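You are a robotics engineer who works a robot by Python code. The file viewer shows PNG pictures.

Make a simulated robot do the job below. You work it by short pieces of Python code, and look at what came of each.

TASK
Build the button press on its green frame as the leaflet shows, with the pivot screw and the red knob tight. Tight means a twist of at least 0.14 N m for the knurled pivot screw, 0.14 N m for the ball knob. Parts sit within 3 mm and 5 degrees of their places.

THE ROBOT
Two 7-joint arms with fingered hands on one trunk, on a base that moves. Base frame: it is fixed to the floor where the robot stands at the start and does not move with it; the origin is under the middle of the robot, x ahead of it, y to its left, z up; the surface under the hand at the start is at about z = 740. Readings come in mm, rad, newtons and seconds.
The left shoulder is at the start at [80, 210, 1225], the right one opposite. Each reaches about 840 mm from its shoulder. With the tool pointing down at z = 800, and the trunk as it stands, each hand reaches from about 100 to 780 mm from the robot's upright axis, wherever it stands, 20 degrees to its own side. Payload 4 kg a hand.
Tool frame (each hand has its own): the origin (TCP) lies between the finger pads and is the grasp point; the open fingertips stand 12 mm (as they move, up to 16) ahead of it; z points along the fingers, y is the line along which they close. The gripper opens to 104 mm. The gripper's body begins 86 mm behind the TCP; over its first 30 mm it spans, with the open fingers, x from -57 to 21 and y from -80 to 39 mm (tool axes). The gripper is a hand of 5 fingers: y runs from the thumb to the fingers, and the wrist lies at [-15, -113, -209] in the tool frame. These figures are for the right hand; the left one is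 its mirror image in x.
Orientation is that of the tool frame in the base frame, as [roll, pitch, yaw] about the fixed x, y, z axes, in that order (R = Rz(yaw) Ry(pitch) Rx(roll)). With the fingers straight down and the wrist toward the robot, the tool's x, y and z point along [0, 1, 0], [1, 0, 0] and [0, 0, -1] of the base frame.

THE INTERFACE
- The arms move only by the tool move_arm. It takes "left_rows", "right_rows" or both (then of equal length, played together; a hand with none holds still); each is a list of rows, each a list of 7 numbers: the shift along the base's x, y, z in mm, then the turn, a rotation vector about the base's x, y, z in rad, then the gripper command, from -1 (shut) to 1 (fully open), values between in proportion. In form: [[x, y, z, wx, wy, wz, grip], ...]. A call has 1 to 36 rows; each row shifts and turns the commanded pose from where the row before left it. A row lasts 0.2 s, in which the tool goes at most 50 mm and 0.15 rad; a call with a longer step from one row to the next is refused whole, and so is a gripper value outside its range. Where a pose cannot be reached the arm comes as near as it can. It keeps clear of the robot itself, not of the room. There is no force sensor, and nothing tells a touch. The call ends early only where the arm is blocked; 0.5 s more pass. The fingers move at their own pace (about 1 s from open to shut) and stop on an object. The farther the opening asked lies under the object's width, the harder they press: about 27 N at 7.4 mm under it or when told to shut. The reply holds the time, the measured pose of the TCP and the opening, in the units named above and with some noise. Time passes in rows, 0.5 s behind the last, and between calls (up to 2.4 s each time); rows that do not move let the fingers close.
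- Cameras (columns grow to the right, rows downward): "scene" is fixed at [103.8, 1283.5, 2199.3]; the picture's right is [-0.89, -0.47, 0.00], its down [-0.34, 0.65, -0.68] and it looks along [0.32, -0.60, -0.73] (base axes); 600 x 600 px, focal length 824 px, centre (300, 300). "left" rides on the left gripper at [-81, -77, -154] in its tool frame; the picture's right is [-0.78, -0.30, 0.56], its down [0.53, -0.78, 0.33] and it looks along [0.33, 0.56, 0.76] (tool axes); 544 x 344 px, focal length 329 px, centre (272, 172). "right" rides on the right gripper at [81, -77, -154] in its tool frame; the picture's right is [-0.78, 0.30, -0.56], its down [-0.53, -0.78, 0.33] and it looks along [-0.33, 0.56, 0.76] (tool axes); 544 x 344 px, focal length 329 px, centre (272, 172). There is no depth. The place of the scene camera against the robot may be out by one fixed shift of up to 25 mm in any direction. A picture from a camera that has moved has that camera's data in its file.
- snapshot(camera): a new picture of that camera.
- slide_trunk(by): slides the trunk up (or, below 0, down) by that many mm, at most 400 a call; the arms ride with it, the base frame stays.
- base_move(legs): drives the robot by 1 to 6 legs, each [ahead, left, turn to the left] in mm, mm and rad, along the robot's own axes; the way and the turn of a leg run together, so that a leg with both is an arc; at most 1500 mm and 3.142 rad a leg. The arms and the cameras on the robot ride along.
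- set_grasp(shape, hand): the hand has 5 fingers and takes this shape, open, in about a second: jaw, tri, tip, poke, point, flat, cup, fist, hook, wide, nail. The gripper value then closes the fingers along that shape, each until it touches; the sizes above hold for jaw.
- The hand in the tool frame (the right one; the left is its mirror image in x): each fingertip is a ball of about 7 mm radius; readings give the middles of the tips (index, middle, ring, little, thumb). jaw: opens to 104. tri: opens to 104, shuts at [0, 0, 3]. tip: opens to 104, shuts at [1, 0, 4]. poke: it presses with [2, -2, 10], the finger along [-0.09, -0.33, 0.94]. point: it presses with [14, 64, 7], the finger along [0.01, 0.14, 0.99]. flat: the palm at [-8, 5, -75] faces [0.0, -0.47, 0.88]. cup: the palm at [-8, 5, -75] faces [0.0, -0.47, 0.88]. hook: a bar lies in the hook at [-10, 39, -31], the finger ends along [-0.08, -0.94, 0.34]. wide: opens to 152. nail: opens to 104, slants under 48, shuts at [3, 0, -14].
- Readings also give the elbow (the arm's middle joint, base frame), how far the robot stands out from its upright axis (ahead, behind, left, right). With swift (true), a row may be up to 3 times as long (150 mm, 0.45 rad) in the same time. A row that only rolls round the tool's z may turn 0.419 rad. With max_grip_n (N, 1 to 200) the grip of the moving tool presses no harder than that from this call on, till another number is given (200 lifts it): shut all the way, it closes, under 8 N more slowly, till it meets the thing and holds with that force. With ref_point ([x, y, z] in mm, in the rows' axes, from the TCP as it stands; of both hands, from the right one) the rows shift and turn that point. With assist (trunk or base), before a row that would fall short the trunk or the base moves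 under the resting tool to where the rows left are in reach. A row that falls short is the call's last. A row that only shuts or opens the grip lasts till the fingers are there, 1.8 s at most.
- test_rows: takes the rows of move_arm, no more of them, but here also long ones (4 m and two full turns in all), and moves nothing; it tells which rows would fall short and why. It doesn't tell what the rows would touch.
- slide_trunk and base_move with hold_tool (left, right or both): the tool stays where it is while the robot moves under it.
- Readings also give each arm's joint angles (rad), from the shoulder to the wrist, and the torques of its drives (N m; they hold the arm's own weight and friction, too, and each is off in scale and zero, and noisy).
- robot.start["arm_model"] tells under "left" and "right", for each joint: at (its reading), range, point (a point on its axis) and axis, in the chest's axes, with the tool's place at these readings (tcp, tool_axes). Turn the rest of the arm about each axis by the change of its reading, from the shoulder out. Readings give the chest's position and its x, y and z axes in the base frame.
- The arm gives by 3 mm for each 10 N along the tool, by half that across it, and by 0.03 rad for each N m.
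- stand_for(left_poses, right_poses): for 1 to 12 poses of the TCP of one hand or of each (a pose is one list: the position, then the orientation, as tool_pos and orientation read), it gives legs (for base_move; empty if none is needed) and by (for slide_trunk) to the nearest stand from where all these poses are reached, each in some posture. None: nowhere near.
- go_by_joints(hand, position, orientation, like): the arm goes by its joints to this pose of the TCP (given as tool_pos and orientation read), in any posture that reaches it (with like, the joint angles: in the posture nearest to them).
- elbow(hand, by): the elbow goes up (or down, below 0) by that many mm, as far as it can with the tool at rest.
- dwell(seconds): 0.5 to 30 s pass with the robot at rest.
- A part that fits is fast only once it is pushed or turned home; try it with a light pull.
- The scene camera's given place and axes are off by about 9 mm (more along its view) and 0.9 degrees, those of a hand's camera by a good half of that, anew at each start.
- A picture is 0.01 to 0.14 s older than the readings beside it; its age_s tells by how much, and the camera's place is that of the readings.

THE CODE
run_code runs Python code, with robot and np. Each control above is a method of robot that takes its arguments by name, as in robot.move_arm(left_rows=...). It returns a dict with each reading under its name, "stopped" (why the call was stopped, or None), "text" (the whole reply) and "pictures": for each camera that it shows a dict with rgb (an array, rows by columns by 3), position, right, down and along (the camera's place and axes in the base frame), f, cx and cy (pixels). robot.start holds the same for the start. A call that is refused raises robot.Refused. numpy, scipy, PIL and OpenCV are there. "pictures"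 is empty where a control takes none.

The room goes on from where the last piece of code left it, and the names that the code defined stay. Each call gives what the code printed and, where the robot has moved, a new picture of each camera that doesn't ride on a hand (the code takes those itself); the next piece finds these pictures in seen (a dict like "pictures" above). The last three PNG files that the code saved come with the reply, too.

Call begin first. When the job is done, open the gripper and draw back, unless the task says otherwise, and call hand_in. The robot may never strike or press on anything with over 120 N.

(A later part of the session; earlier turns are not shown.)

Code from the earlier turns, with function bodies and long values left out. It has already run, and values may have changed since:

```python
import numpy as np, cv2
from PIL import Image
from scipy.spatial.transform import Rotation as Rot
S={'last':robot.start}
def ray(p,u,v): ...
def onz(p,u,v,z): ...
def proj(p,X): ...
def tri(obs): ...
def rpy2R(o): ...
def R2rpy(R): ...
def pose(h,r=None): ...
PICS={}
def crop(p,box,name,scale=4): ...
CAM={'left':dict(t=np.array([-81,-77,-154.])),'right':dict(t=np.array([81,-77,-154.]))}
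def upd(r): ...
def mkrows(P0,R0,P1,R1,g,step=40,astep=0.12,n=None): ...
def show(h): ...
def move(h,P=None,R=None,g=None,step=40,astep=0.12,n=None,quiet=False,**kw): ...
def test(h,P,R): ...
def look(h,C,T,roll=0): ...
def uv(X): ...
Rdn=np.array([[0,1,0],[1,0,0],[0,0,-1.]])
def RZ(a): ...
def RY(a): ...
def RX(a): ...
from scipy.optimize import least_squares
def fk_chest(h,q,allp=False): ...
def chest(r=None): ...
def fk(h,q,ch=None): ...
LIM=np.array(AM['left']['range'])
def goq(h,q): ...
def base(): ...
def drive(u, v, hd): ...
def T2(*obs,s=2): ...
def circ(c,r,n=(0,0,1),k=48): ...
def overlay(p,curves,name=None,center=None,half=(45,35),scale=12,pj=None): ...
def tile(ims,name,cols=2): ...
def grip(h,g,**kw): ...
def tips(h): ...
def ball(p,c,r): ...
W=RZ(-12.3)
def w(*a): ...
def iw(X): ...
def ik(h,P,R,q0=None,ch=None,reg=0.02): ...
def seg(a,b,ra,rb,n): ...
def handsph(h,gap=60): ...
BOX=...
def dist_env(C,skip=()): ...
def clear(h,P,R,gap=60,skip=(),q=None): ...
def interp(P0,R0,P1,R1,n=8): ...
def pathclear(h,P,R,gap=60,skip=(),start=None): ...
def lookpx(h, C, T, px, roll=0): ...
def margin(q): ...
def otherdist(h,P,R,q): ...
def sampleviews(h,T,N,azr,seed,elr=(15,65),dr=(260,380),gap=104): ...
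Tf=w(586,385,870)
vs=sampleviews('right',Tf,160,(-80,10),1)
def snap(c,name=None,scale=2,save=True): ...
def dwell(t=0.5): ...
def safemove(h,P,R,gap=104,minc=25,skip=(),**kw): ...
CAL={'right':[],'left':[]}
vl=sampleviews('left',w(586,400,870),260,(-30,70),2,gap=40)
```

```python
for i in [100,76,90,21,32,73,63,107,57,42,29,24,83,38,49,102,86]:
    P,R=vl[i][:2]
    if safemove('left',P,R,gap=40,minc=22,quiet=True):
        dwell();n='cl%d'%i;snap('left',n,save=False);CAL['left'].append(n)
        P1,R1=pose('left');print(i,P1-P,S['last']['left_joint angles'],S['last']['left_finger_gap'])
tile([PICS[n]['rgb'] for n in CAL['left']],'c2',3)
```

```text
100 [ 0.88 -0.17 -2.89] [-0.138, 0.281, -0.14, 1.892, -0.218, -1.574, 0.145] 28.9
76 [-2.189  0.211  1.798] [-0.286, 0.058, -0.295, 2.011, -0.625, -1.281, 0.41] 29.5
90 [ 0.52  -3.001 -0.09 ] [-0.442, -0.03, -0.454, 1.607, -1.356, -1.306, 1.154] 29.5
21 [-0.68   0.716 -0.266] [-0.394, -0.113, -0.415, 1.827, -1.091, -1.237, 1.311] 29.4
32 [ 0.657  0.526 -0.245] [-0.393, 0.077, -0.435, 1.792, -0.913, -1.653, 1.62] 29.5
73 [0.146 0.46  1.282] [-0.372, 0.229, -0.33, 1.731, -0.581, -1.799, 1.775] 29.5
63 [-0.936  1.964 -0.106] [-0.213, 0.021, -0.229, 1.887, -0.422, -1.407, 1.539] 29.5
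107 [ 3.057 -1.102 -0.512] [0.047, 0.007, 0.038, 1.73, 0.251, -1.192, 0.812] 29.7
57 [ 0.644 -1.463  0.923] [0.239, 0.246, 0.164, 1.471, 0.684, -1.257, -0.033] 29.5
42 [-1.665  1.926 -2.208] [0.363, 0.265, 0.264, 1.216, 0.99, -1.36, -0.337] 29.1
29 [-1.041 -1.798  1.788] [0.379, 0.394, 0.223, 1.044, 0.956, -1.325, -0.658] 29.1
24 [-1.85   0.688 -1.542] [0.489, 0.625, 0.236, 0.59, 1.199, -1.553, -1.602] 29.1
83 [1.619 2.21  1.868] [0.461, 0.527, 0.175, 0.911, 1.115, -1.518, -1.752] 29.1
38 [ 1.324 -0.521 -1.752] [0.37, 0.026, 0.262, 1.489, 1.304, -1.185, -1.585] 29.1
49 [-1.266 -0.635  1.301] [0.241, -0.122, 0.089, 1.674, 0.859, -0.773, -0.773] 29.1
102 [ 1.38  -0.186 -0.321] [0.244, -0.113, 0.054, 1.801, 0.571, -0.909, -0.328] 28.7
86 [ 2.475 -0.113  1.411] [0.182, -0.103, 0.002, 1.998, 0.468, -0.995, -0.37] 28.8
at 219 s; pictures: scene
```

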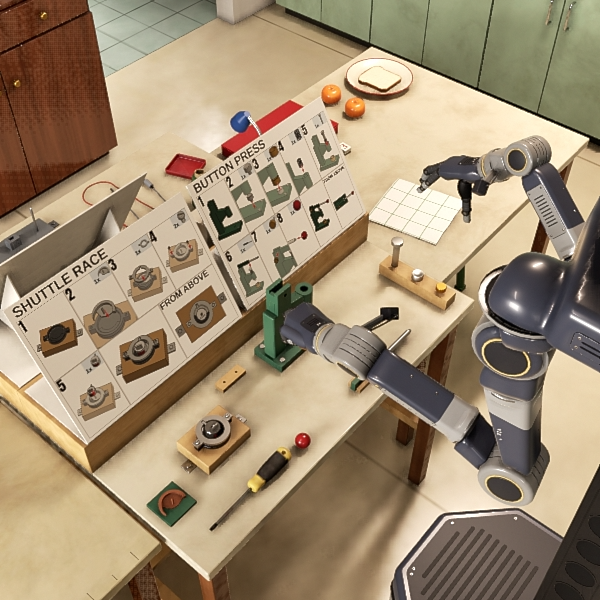

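View /workdir/runs/start0/c2.png

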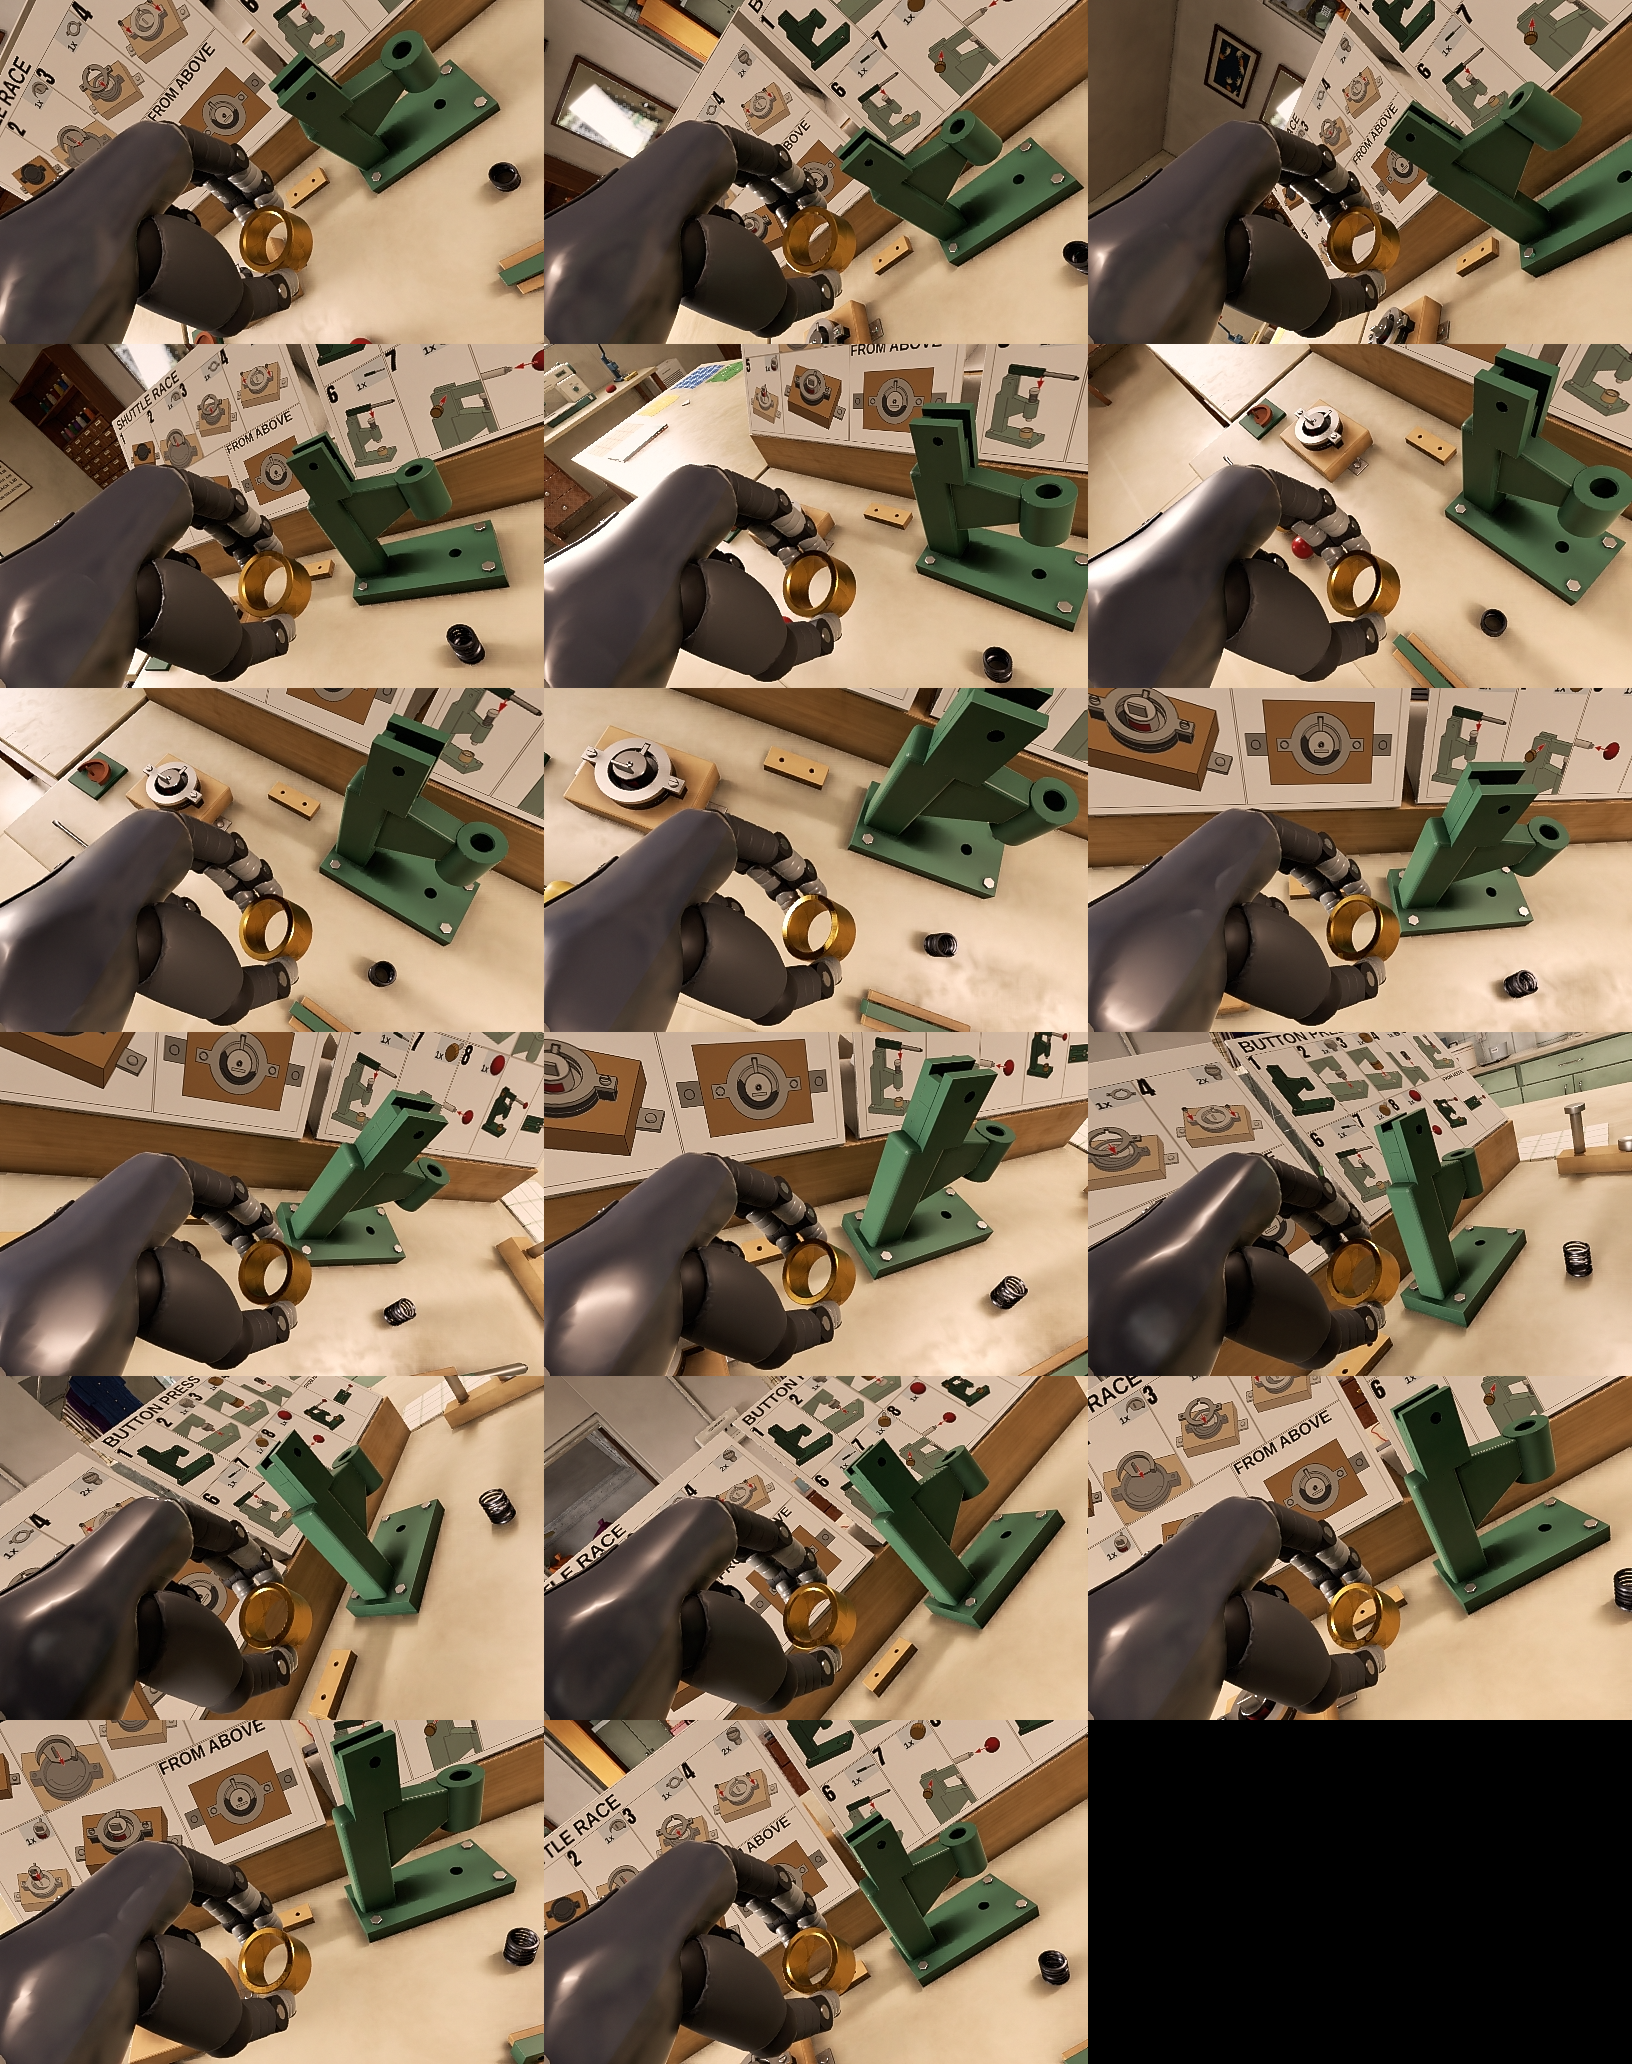

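```python
LM={}
LM['die']=T2(('cr24',148,151),('cr9',192,230),('cr11',201,133),s=1)[0]
LM['guide']=T2(('cr24',178,98),('cr9',174,130),('cr11',132,66),s=1)[0]
LM['pivot']=T2(('cr24',96,35),('cr9',78,47),('cr11',15,51),s=1)[0]
LM['FL']=T2(('cr24',56,134),('cr9',107,197),('cr11',119,193),s=1)[0]
LM['FR']=T2(('cr24',168,174),('cr9',190,261),('cr11',231,143),s=1)[0]
LM['BR']=T2(('cr18',205,190),('cr9',234,225),('cr11',222,101),s=1)[0]
LM['w1']=T2(('cr11',36,193),('cr18',5,118),('cl63',282,106),s=1)[0]
LM['w2']=T2(('cr11',62,182),('cr18',36,128),('cl63',304,116),s=1)[0]
for k,v in LM.items():print(k,iw(v))
LMS={'die':(5.2,(0,0,1),-1),'guide':(7.5,(0,0,1),-1),'pivot':(4.3,tuple(w(-1,0,0)),-1),'FL':(5,(0,0,1),1),'FR':(5,(0,0,1),1),'BR':(5,(0,0,1),1),'w1':(2.3,(0,0,1),-1),'w2':(2.3,(0,0,1),-1)}
from scipy import ndimage as ndi
def rectify(p,c,n,half,res=0.25,pj=None):
    pj=pj or proj
    n=np.array(n,float);n/=np.linalg.norm(n);a=np.cross(n,[0,0,1.] if abs(n[2])<0.9 else w(1,0,0));a/=np.linalg.norm(a);b=np.cross(n,a)
    g=np.arange(-half,half+1e-6,res);A,B=np.meshgrid(g,g);X=c+A[...,None]*a+B[...,None]*b
    uvp=pj(p,X.reshape(-1,3)).reshape(len(g),len(g),2)-0.5
    ok=(uvp[...,0].min()>0)&(uvp[...,0].max()<543)&(uvp[...,1].min()>0)&(uvp[...,1].max()<343)
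    return cv2.remap(p['rgb'],uvp[...,0].astype(np.float32),uvp[...,1].astype(np.float32),cv2.INTER_CUBIC),X,ok
names=CAL['right']+CAL['left']
ims=[]
for n in names:
    for k in LM:
        im,X,ok=rectify(PICS[n],LM[k],LMS[k][1],16,0.4);ims.append(im)
tile(ims,'c1',16)
```

```text
die [615.165 357.813 791.783]
guide [610.9   351.252 919.207]
pivot [592.994 409.89  974.213]
FL [582.592 455.829 804.565]
FR [587.345 326.39  797.969]
BR [643.063 322.809 800.661]
w1 [629.432 564.875 797.629]
w2 [630.967 530.677 798.317]
at 219 s; pictures: c1.png
```

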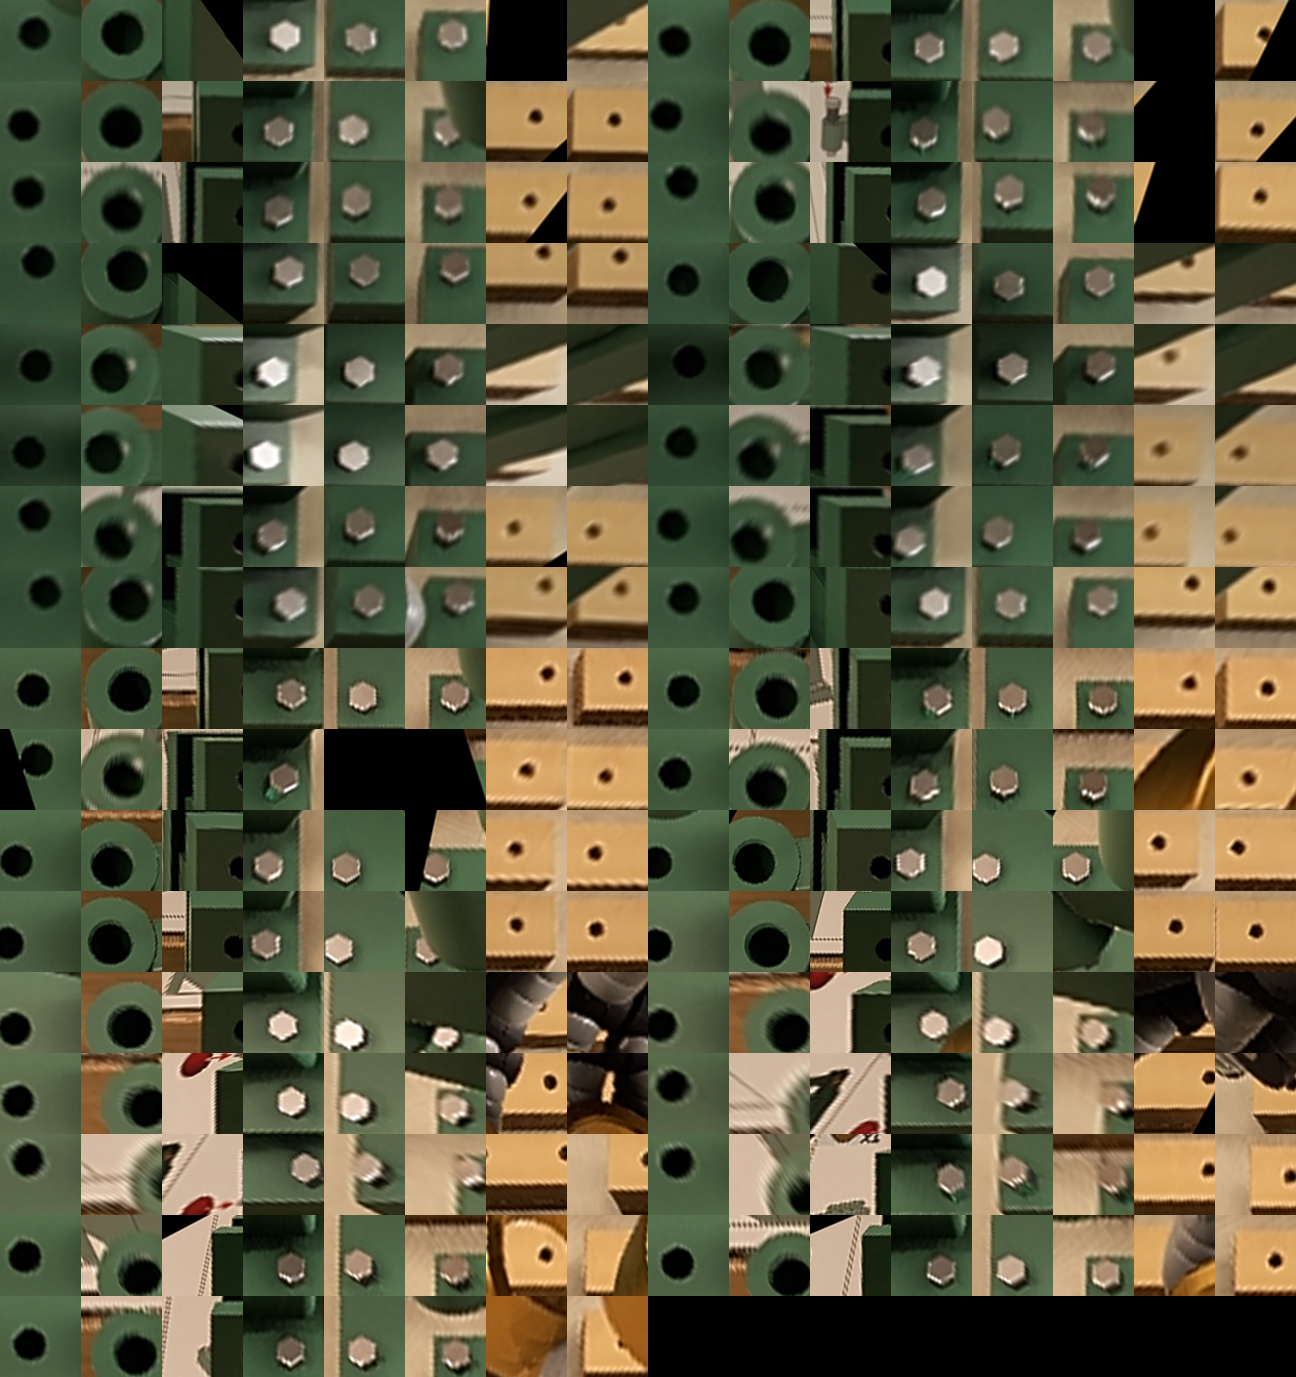

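```python
from scipy.sparse import lil_matrix
def camRt(p):
    R=np.stack([p['right'],p['down'],p['along']],1);u_,_,v_=np.linalg.svd(R);return u_@v_,np.array(p['position'],float)
def mkcam(p,R,t):
    q=dict(p);q.update(position=t,right=R[:,0],down=R[:,1],along=R[:,2]);return q
def detect(p,k,half=16,res=0.25):
    r,n,sg=LMS[k]
    im,X,ok=rectify(p,LM[k],n,half+r,res)
    if abs(np.dot(n,(LM[k]-p['position'])/np.linalg.norm(LM[k]-p['position'])))<0.3:return None
    f=im.astype(np.float32)
    g=f[...,1] if (sg<0) else f[...,0]
    m=int((r*1.5)/res);yy,xx=np.mgrid[-m:m+1,-m:m+1]*res
    t=(sg*(1/(1+np.exp((np.hypot(xx,yy)-r)/0.4)))).astype(np.float32)
    c=cv2.matchTemplate(g,t,cv2.TM_CCOEFF_NORMED);i,j=np.unravel_index(c.argmax(),c.shape)
    if c[i,j]<0.8 or i in(0,c.shape[0]-1) or j in (0,c.shape[1]-1):return None
    di=0.5*(c[i-1,j]-c[i+1,j])/(c[i-1,j]-2*c[i,j]+c[i+1,j]);dj=0.5*(c[i,j-1]-c[i,j+1])/(c[i,j-1]-2*c[i,j]+c[i,j+1])
    Xc=X[i+m,j+m]+di*(X[1,0]-X[0,0])+dj*(X[0,1]-X[0,0])
    u=proj(p,Xc)
    if not(6<u[0]<538 and 6<u[1]<338):return None
    return u,c[i,j]
LMS.update({'die':(6,(0,0,1),-1),'guide':(7.8,(0,0,1),-1),'FL':(5.5,(0,0,1),1),'FR':(5.5,(0,0,1),1),'BR':(5.5,(0,0,1),1)})
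def BA(names,OBS,L0,sp=1.0,sr=0.002,spx=0.3,src='cam',HE0=None,verbose=True):
    keys=list(L0);ki={k:i for i,k in enumerate(keys)};ni={n:i for i,n in enumerate(names)}
    C0=[camRt(PICS[n]) if src=='cam' else (PICS[n]['tool'][1]@NOM[PICS[n]['hand']][0],PICS[n]['tool'][0]+PICS[n]['tool'][1]@NOM[PICS[n]['hand']][1]) for n in names]
    R0=np.array([c[0] for c in C0]);t0=np.array([c[1] for c in C0]);hi=np.array([0 if PICS[n]['hand']=='left' else 1 for n in names])
    oi=np.array([ni[o[0]] for o in OBS]);ok=np.array([ki[o[1]] for o in OBS]);ou=np.array([o[2] for o in OBS]);ow=np.array([o[3] for o in OBS])
    N=len(names);M=len(keys)
    def unpack(x):
        he=x[:12].reshape(2,6);d=x[12:12+6*N].reshape(N,6);L=x[12+6*N:].reshape(M,3)
        Rh=Rot.from_rotvec(he[:,3:]/300).as_matrix()
        R=Rot.from_rotvec(d[:,3:]/300).as_matrix()@R0@Rh[hi];t=t0+np.einsum('nij,nj->ni',R0,he[hi,:3])+d[:,:3]
        return he,d,L,R,t
    def f(x):
        he,d,L,R,t=unpack(x)
        Xc=np.einsum('nji,nj->ni',R[oi],L[ok]-t[oi]);e=(329.4*Xc[:,:2]/Xc[:,2:]+[272,172]-ou)*ow[:,None]/spx
        n2=(e**2).sum(1,keepdims=True);e=e*np.sqrt(np.log1p(n2/4+1e-12)/(n2/4+1e-12))
        return np.r_[e.ravel(),(d/np.r_[[sp]*3,[sr*300]*3]).ravel(),(he/np.r_[[8]*3,[0.02*300]*3]).ravel()]
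    x0=np.r_[np.zeros(12) if HE0 is None else HE0.ravel(),np.zeros(6*N),np.array([L0[k] for k in keys]).ravel()]
    Sp=lil_matrix((2*len(OBS)+6*N+12,len(x0)),dtype=int)
    for j in range(len(OBS)):
        for s in (slice(6*hi[oi[j]],6*hi[oi[j]]+6),slice(12+6*oi[j],18+6*oi[j]),slice(12+6*N+3*ok[j],15+6*N+3*ok[j])):Sp[2*j:2*j+2,s]=1
    for j in range(6*N):Sp[2*len(OBS)+j,12+j]=1
    for j in range(12):Sp[2*len(OBS)+6*N+j,j]=1
    if len(x0)<400:s=least_squares(f,x0,max_nfev=60)
    else:s=least_squares(f,x0,jac_sparsity=Sp,max_nfev=40,x_scale='jac',tr_options=dict(atol=1e-10,btol=1e-10,maxiter=3000))
    he,d,L,R,t=unpack(s.x)
    Xc=np.einsum('nji,nj->ni',R[oi],L[ok]-t[oi]);e=329.4*Xc[:,:2]/Xc[:,2:]+[272,172]-ou
    if verbose:print('he',he,'\n d std',d.std(0),'px med',np.median(np.linalg.norm(e,axis=1)),'out',(np.linalg.norm(e,axis=1)>1.5).sum(),len(e),'cost',s.cost)
    return he,{k:L[i] for k,i in ki.items()},{n:mkcam(PICS[n],R[i],t[i]) for n,i in ni.items()},e,d
NOM={}
for h in CAL:
    Rs=[PICS[n]['tool'][1].T@camRt(PICS[n])[0] for n in CAL[h]];ts=[PICS[n]['tool'][1].T@(PICS[n]['position']-PICS[n]['tool'][0]) for n in CAL[h]]
    NOM[h]=(Rot.from_matrix(Rs).mean().as_matrix(),np.mean(ts,0));print(h,NOM[h][1],np.std(ts,0),Rot.from_matrix(NOM[h][0].T@Rs).as_rotvec().std(0)*1000)
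keys=['die','guide','FL','FR','BR','w1','w2']
CUR={n:PICS[n] for n in names};he=None
for it in range(2):
    OBS=[]
    for n in names:
        for k in keys:
            d=detect(CUR[n],k,half=14 if it==0 else 6)
            if d:OBS.append((n,k,d[0],1.0 if k in('die','guide','w1','w2') else 0.7))
    he,L,CUR,e,d=BA(names,OBS,{k:LM[k] for k in keys},HE0=he,spx=1.0 if it==0 else 0.3);LM.update(L)
for k in keys:print(k,iw(LM[k]))
```

```text
right [  81.23   -77.222 -153.941] [0.893 1.194 1.127] [1.593 1.499 1.224]
left [ -80.761  -76.333 -153.234] [1.049 1.011 0.681] [1.227 1.752 1.288]
he [[ 2.88  -3.414 -4.485  3.342 -1.602 -1.408]
 [ 3.365 -2.601 -4.102 -2.285  2.98   3.128]] 
 d std [0.286 0.347 0.269 0.136 0.148 0.136] px med 0.2058875802753788 out 0 162 cost 12.255912130623258
he [[ 2.697 -3.696 -4.918  3.21  -1.526 -1.104]
 [ 3.412 -2.697 -4.595 -2.548  3.087  3.363]] 
 d std [0.385 0.456 0.433 0.183 0.185 0.216] px med 0.10919071808629817 out 0 171 cost 31.06162858821841
die [615.039 347.377 799.464]
guide [615.062 346.933 919.01 ]
FL [585.483 452.775 803.499]
FR [585.906 318.438 803.413]
BR [643.323 318.48  803.907]
w1 [644.907 570.994 791.367]
w2 [645.023 534.959 791.327]
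at 219 s; pictures: none, as the robot has not moved
```

```python
for src,sp,sr in [('cam',0.02,0.00005),('cam',0.7,0.0012),('tool',1.0,0.002)]:
    print(src,sp);o=BA(names,OBS,{k:LM[k] for k in keys},sp=sp,sr=sr,spx=0.15,src=src,HE0=he)
    print({k:iw(v).round(1) for k,v in o[1].items()})
```

```text
cam 0.02
he [[ 3.417 -2.193 -5.196  4.484 -2.061 -0.931]
 [ 4.364 -2.051 -4.005 -2.17   2.478  3.822]] 
 d std [0.004 0.005 0.003 0.004 0.004 0.003] px med 0.6831956116843556 out 18 171 cost 580.7946631157066
{'die': array([615.5, 347.2, 799.5]), 'guide': array([615. , 346.4, 919.2]), 'FL': array([585.8, 452.6, 803.7]), 'FR': array([586. , 318.1, 803.6]), 'BR': array([642.8, 317.9, 804.8]), 'w1': array([645.1, 570.9, 792. ]), 'w2': array([645.5, 534.8, 792. ])}
cam 0.7
he [[ 2.598 -3.758 -5.162  3.185 -1.505 -1.049]
 [ 3.486 -2.695 -4.908 -2.583  3.134  3.413]] 
 d std [0.436 0.5   0.494 0.179 0.17  0.204] px med 0.09719318356812619 out 0 171 cost 87.66022762373942
{'die': array([615. , 347.3, 799.4]), 'guide': array([615.1, 346.9, 919.1]), 'FL': array([585.5, 452.8, 803.5]), 'FR': array([585.9, 318.4, 803.4]), 'BR': array([643.4, 318.4, 803.9]), 'w1': array([644.9, 571.1, 791.3]), 'w2': array([645.1, 535. , 791.3])}
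tool 1.0
he [[ 2.483 -3.769 -6.363  2.994 -1.031 -0.825]
 [ 4.173 -2.189 -6.689 -2.975  3.436  3.623]] 
 d std [0.452 0.494 0.482 0.263 0.214 0.218] px med 0.08088767791251204 out 0 171 cost 64.60775831568327
{'die': array([614.3, 346.1, 799. ]), 'guide': array([614.5, 345.8, 919. ]), 'FL': array([584.7, 452. , 803.1]), 'FR': array([585. , 317.1, 803. ]), 'BR': array([642.7, 317. , 803.4]), 'w1': array([644.6, 570.5, 790.8]), 'w2': array([644.6, 534.4, 790.8])}
at 219 s; pictures: none, as the robot has not moved
```

```python
oc=BA(names,OBS,{k:LM[k] for k in keys},sp=0.7,sr=0.0012,spx=0.15,src='cam',HE0=he,verbose=False)
HEc={}
for i,h in enumerate(['left','right']):
    HEc[h]=(Rot.from_rotvec(oc[0][i,3:]/300).as_matrix(),oc[0][i,:3])
LM.update(oc[1]);CUR=oc[2]
HE={}
for h in CAL:
    Rs=[PICS[n]['tool'][1].T@camRt(CUR[n])[0] for n in CAL[h]];ts=[PICS[n]['tool'][1].T@(CUR[n]['position']-PICS[n]['tool'][0]) for n in CAL[h]]
    HE[h]=(Rot.from_matrix(Rs).mean().as_matrix(),np.mean(ts,0));print(h,HE[h][1],np.std(ts,0),Rot.from_matrix(HE[h][0].T@Rs).as_rotvec().std(0)*1000)
    CAM[h]['R'],CAM[h]['t']=HE[h]
def toolcam(h,p):
    R,t=HE[h];return mkcam(p,R,t)
def priorcam(p,h=None):
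    h=h or p['hand']
    R0,t0=camRt(p);Ra=R0@HEc[h][0];ta=t0+R0@HEc[h][1]
    P,R=p['tool'];Rb=R@HE[h][0];tb=P+R@HE[h][1]
    return mkcam(p,Rot.from_matrix([Ra,Rb]).mean().as_matrix(),(ta+tb)/2)
ims=[]
p=toolcam('left',PICS['l13']);tp=np.array([[-8.5,40.8,3.6],[8.6,40.5,4],[0,-41.3,3]])
ims.append(overlay(p,[ball(p,c,7) for c in tp],center=(275,255),half=(70,90),scale=5))
p=toolcam('right',PICS['cr17']);tp=np.array([[6,58.8,3.3],[-11.3,58.8,4],[-28,59.6,0.2],[0,-60,2]])
ims.append(overlay(p,[ball(p,c,7) for c in tp],center=(275,240),half=(70,104),scale=5))
tile(ims,'c1')
```

```text
right [  81.604  -76.824 -160.518] [0.511 0.922 0.829] [1.736 1.491 1.102]
left [ -86.515  -77.051 -156.968] [0.848 0.716 0.661] [1.214 1.508 1.154]
at 219 s; pictures: c1.png
```

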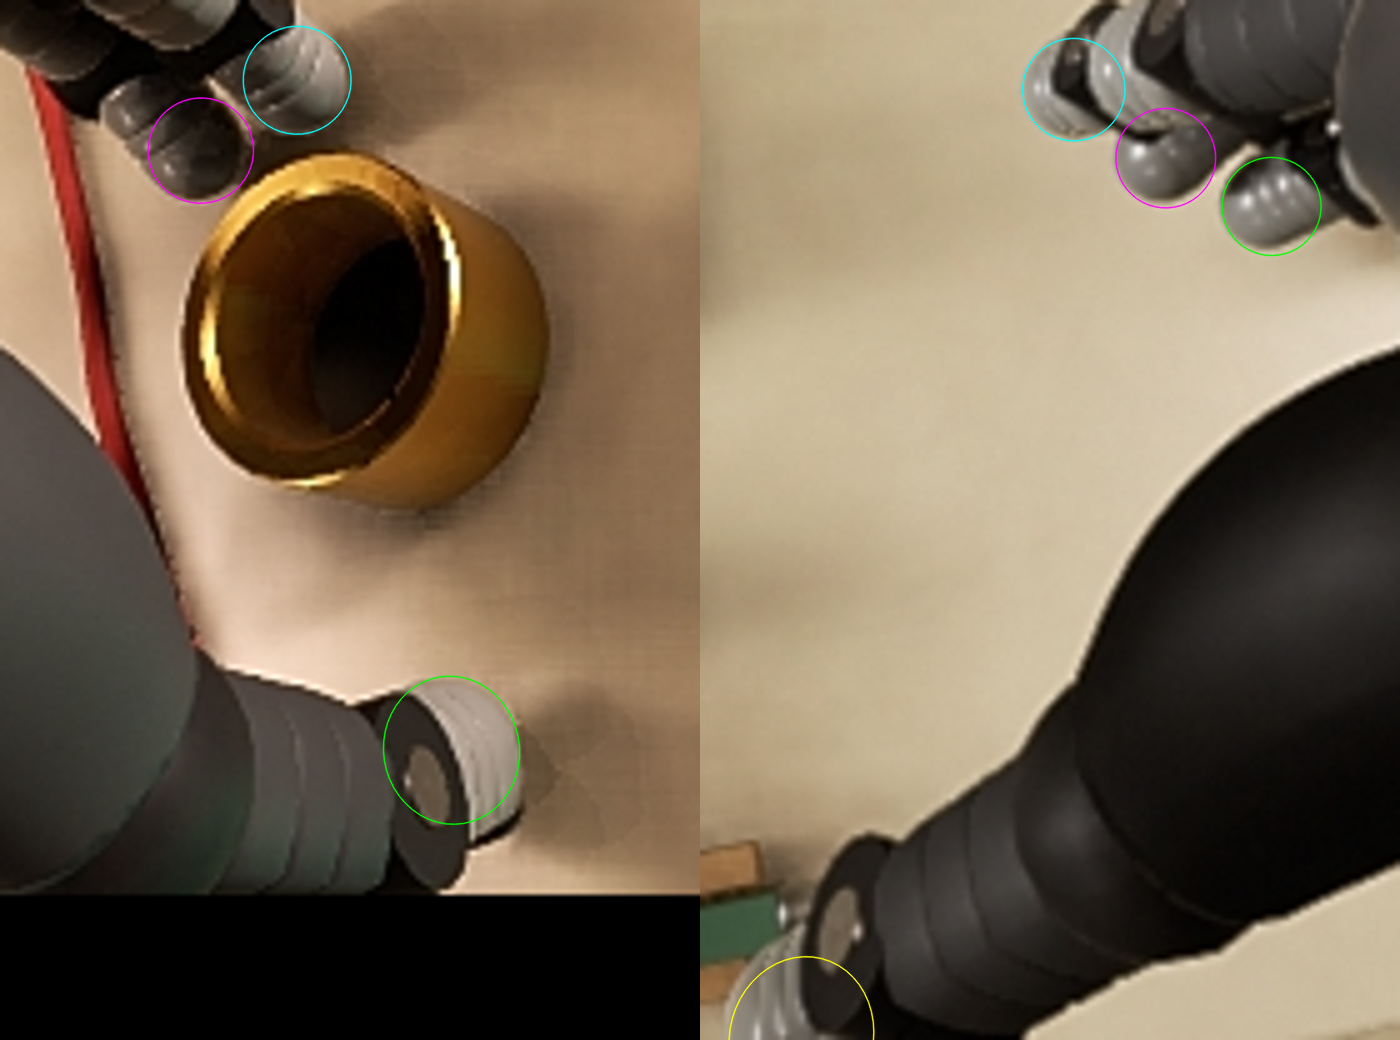

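```python
def zoom(p,c,half=(50,50),scale=7,curves=(),grid=10):
    if len(c)==3:c=proj(p,c)
    x0=int(c[0]-half[0]);y0=int(c[1]-half[1])
    im=overlay(p,curves,center=c,half=half,scale=scale).copy()
    if grid:
        for x in range((x0//grid+1)*grid,x0+2*half[0],grid):
            cv2.line(im,((x-x0)*scale,0),((x-x0)*scale,8),(255,255,255),1);cv2.putText(im,str(x),((x-x0)*scale-12,20),0,0.4,(255,255,0),1)
        for y in range((y0//grid+1)*grid,y0+2*half[1],grid):
            cv2.line(im,(0,(y-y0)*scale),(8,(y-y0)*scale),(255,255,255),1);cv2.putText(im,str(y),(10,(y-y0)*scale+4),0,0.4,(255,255,0),1)
    return im
def bright(im,g=0.6):return (255*(im/255.)**g).astype(np.uint8)
c=w(615,440,975)
tile([bright(zoom(CUR[n],c,(55,55),6)) for n in ['cr15','cr9','cl32','cl63','cl57','cl102']],'c1',3)
```

```text
at 219 s; pictures: c1.png
```

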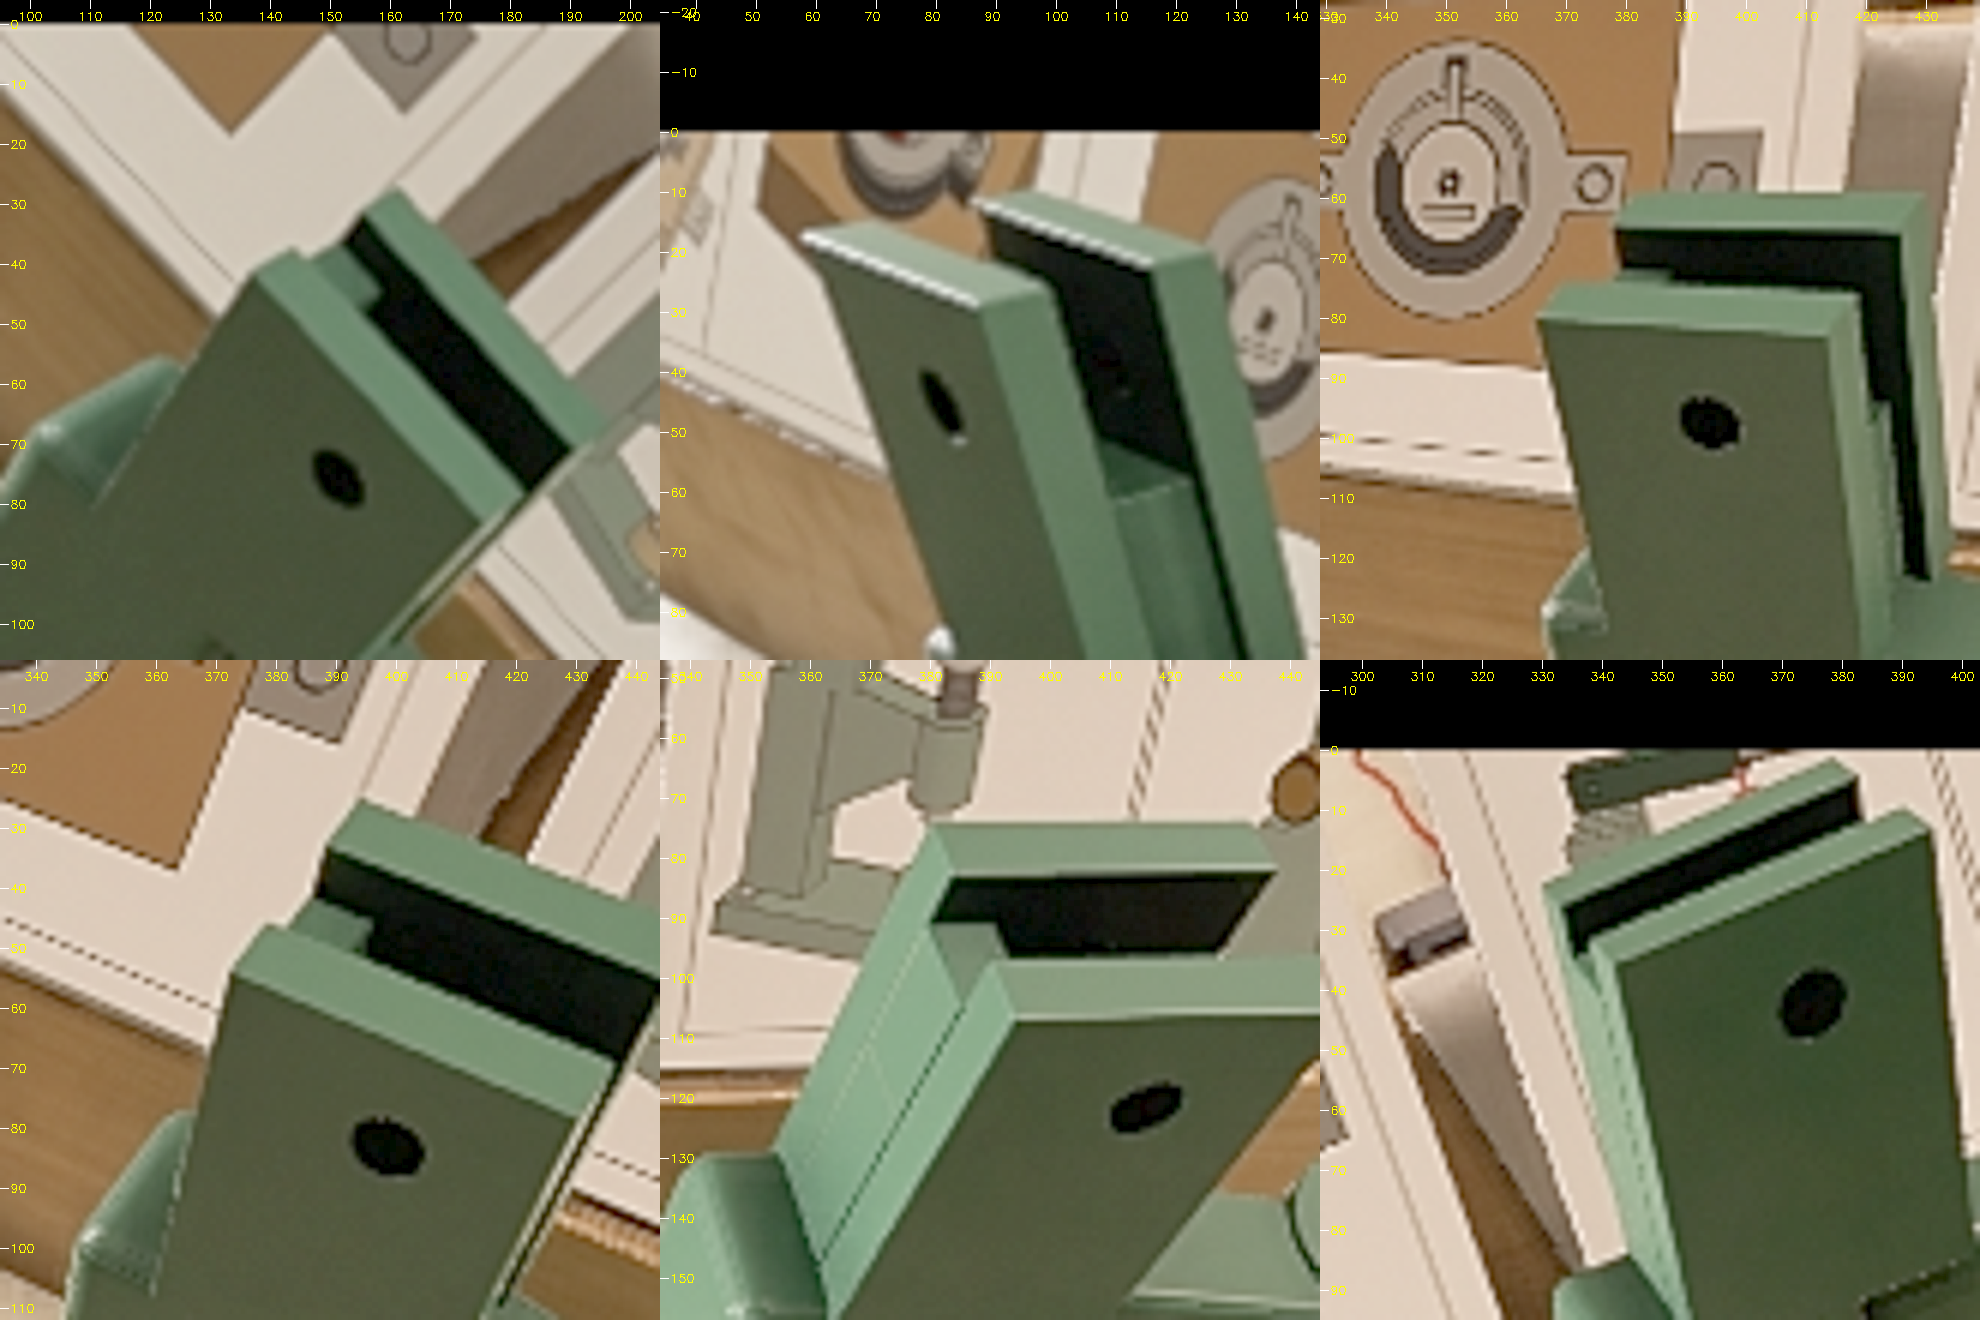

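```python
class Tiles:
    def __init__(s,cams,c,half=(55,55),scale=6,cols=3,name='c1',g=0.6,curves=()):
        s.cams=[CUR[n] if isinstance(n,str) else n for n in cams];s.half=half;s.scale=scale;s.cols=cols
        cs=c if isinstance(c,list) else [c]*len(cams)
        cs=[proj(p,cc) if len(cc)==3 else cc for p,cc in zip(s.cams,cs)]
        s.o=[(int(cc[0]-half[0]),int(cc[1]-half[1])) for cc in cs]
        ims=[]
        for p,cc in zip(s.cams,cs):
            q=dict(p);q['rgb']=bright(p['rgb'],g);ims.append(overlay(q,curves,center=cc,half=half,scale=scale))
        if name:tile(ims,name,cols)
    def px(s,x,y):
        tw=2*s.half[0]*s.scale;th_=2*s.half[1]*s.scale;i=int(y//th_)*s.cols+int(x//tw)
        return s.cams[i],s.o[i][0]+(x%tw)/s.scale,s.o[i][1]+(y%th_)/s.scale
    def tri(s,*pts):
        X,e=tri([s.px(*p) for p in pts]);return iw(X),np.abs(e).max()
    def plane(s,pt,axis,val):
        p,u,v=s.px(*pt);o,d=ray(p,u,v);o=iw(o);d=iw(d);return o+d*(val-o[axis])/d[axis]
t=Tiles(['cr15','cr9','cl32','cl63','cl57','cl102'],c,name=None)
print('pivot',t.tri((338,478),(942,403),(1710,422),(388,1147),(1146,1108),(1813,1003)))
print('front cheek, front-left top',t.tri((255,277),(800,238),(1537,320),(231,974),(1013,1021),(1620,965)))
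print('front cheek, front-right top',t.tri((484,527),(982,308),(1828,337),(579,1121),(1930,826)))
print('front cheek, back-right top',t.tri((525,494),(1047,283),(1860,294),(615,1064),(1905,808)))
print('back cheek, front-right top',t.tri((571,449),(1152,267),(1900,235),(658,988),(1277,871),(1858,778)))
print('back cheek, front-left top',t.tri((360,214),(980,205),(1615,227),(326,849),(953,877),(1563,906)))
print('back cheek, back-left top',t.tri((397,186),(1030,191),(1630,194),(360,797),(928,824),(1543,885)))
print('wall top back-left',t.tri((342,243),(318,899),(931,923)))
print('wall top back-right',t.tri((385,291),(373,918),(992,925),(1675,272)))
print('floor back-right',t.plane((1192,476),0,622.5),t.plane((1113,502),0,607.5),t.plane((1890,401),0,622.5))
```

```text
pivot (array([598.834, 424.288, 972.356]), np.float64(0.4))
front cheek, front-left top (array([598.608, 447.549, 987.802]), np.float64(1.1))
front cheek, front-right top (array([599.055, 406.389, 987.597]), np.float64(0.9))
front cheek, back-right top (array([607.65 , 406.257, 988.146]), np.float64(0.7))
back cheek, front-right top (array([621.442, 406.839, 987.605]), np.float64(0.8))
back cheek, front-left top (array([621.8  , 447.647, 987.488]), np.float64(0.7))
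back cheek, back-left top (array([629.757, 448.314, 988.17 ]), np.float64(1.0))
wall top back-left (array([622.383, 447.315, 979.8  ]), np.float64(0.3))
wall top back-right (array([622.151, 439.63 , 980.018]), np.float64(0.7))
floor back-right [622.5   411.858 959.497] [607.5   405.402 961.819] [622.5   410.327 959.678]
at 219 s; pictures: none, as the robot has not moved
```

```python
LM['pivot']=w(598.8,424.3,972.4)
p=CUR['cr13'];print(iw(tri([(CUR['cr13'],469,89),(CUR['cr25'],449,116)])[0]))
def viewat(h,T,az,el,d,roll=0,px=None):
    az,el=np.radians([az,el]);C=T+W@(d*np.array([-np.cos(el)*np.cos(az),np.cos(el)*np.sin(az),np.sin(el)]))
    px=px or ((160,170) if h=='right' else (384,170))
    return lookpx(h,C,T,px,roll)
def check(h,P,R,gap=104,skip=(),q0=None):
    q,e1,e2=ik(h,P,R,q0);print(iw(P).round(),'ik',round(e1,1),round(e2,3),q.round(2),'mg %.2f'%margin(q),clear(h,P,R,gap,skip,q),'path',pathclear(h,P,R,gap,skip),'other %.0f'%otherdist(h,P,R,q));return q
Tr=w(500,110,830)
for az,el,d,roll in [(-70,50,300,0.3),(-70,25,300,0.3),(-30,45,300,0.3),(-20,20,300,0.3),(30,40,300,0),(60,30,300,-0.3),(0,70,320,0)]:
    P,R=viewat('right',Tr,az,el,d,roll);print(az,el,end=' ');check('right',P,R)
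```

```text
[571.38   65.396 884.648]
-70 50 [502. -13. 886.] ik 0.0 0.0 [ 0.62  0.76  0.2   0.5   0.7  -1.55 -1.19] mg 0.46 (-0.5, 'rack') path (-0.6, 'rack') other 300
-70 25 [498. -25. 832.] ik 11.9 0.281 [ 0.79  0.82  0.19  0.06  0.96 -1.39 -1.54] mg 0.03 (18.3, 'rack') path (-0.1, 'rack') other 300
-30 45 [419.  12. 875.] ik 0.0 0.0 [ 0.64  0.01  0.22  1.39  0.99 -1.22 -0.75] mg 0.79 (13.3, 'rack') path (2.8, 'rack') other 284
-20 20 [395.  25. 821.] ik 0.0 0.0 [ 0.76 -0.03  0.28  0.89  1.63 -1.25 -1.43] mg 0.75 (10.4, 'table') path (-2.6, 'rack') other 274
30 40 [374. 117. 877.] ik 0.0 0.0 [-0.14 -0.48 -0.22  1.68 -1.32 -0.87  2.17] mg 0.67 (-20.8, 'rack') path (-20.8, 'rack') other 231
60 30 [388. 172. 872.] ik 0.0 0.0 [-0.2   0.07 -0.76  1.19 -1.08 -1.82  2.29] mg 0.18 (-12.2, 'rack') path (-12.2, 'rack') other 155
0 70 [419.  53. 946.] ik 0.0 0.0 [ 0.39 -0.03 -0.04  1.89  0.15 -1.33  0.22] mg 0.67 (22.0, 'rack') path (22.0, 'rack') other 286
at 219 s; pictures: none, as the robot has not moved
```

```python
BOX['rack']=([395,40,776],[600,92,835]);BOX['ram']=([555,50,776],[587,81,890])
BOX['frame']=([575,308,776],[655,465,810]);BOX['col']=([597,328,776],[632,462,925]);BOX['cheek']=([597,405,776],[632,450,990])
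def snapc(h,name,dw=True):
    if dw:dwell()
    p=snap(h,name,save=False);CUR[name]=priorcam(p);return CUR[name]
Tr=w(500,66,820)
ns=[]
for i,(az,el,d,roll) in enumerate([(0,72,340,0),(-60,55,320,0.3),(-75,30,330,0.3),(-25,30,330,0.3),(30,45,340,0),(55,35,330,-0.3)]):
    P,R=viewat('right',Tr,az,el,d,roll);print(az,el,end=' ');check('right',P,R)
    if safemove('right',P,R,quiet=True,minc=20):snapc('right','rk%d'%i);ns.append('rk%d'%i)
t=Tiles(ns,Tr,half=(110,110),scale=3,g=0.8)
```

```text
0 72 [417.   9. 957.] ik 0.0 0.0 [ 0.45  0.07  0.05  1.85  0.2  -1.45  0.09] mg 0.56 (109.1, 'ram') path (107.0, 'ram') other 298
-60 55 [478. -61. 902.] ik 0.0 0.0 [ 0.69  0.65  0.19  0.78  0.67 -1.59 -1.03] mg 0.42 (80.4, 'ram') path (79.8, 'ram') other 300
-75 30 [503. -93. 848.] ik 16.4 0.387 [ 0.86  0.92 -0.21  0.06  1.21 -1.36 -1.53] mg 0.03 (97.0, 'rack') path (81.0, 'ram') other 300
right hand would fall short: row 1, 2 (row 1: joint 4 at its end (1 is at the shoulder); short by 8.0 mm and 0.07 rad; the last pose is in reach with the trunk moved by -250.0 mm; with assist the robot looks for a place from which the rows are in reach)
-25 30 [380. -38. 848.] ik 0.0 0.0 [ 0.9   0.09  0.32  1.04  1.25 -1.4  -1.17] mg 0.61 (60.5, 'table') path (60.5, 'table') other 299
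30 45 [353.  85. 905.] ik 0.0 0.0 [ 1.36 -0.95 -0.44  1.89  0.91 -0.25 -0.96] mg 0.20 (72.3, 'clutter') path (60.8, 'table') other 55
55 35 [371. 135. 889.] ik 0.0 0.0 [ 1.29 -0.92 -0.76  1.51  0.6   0.66 -0.73] mg 0.23 (30.4, 'clutter') path (30.4, 'clutter') other 71
right hand would fall short: row 1 (row 1: joint 2, 7 at its end (1 is at the shoulder); short by 12.0 mm and 0.087 rad; another posture of the arm reaches the last pose; with assist the robot looks for a place from which the rows are in reach)
at 231 s; pictures: scene, c1.png
```

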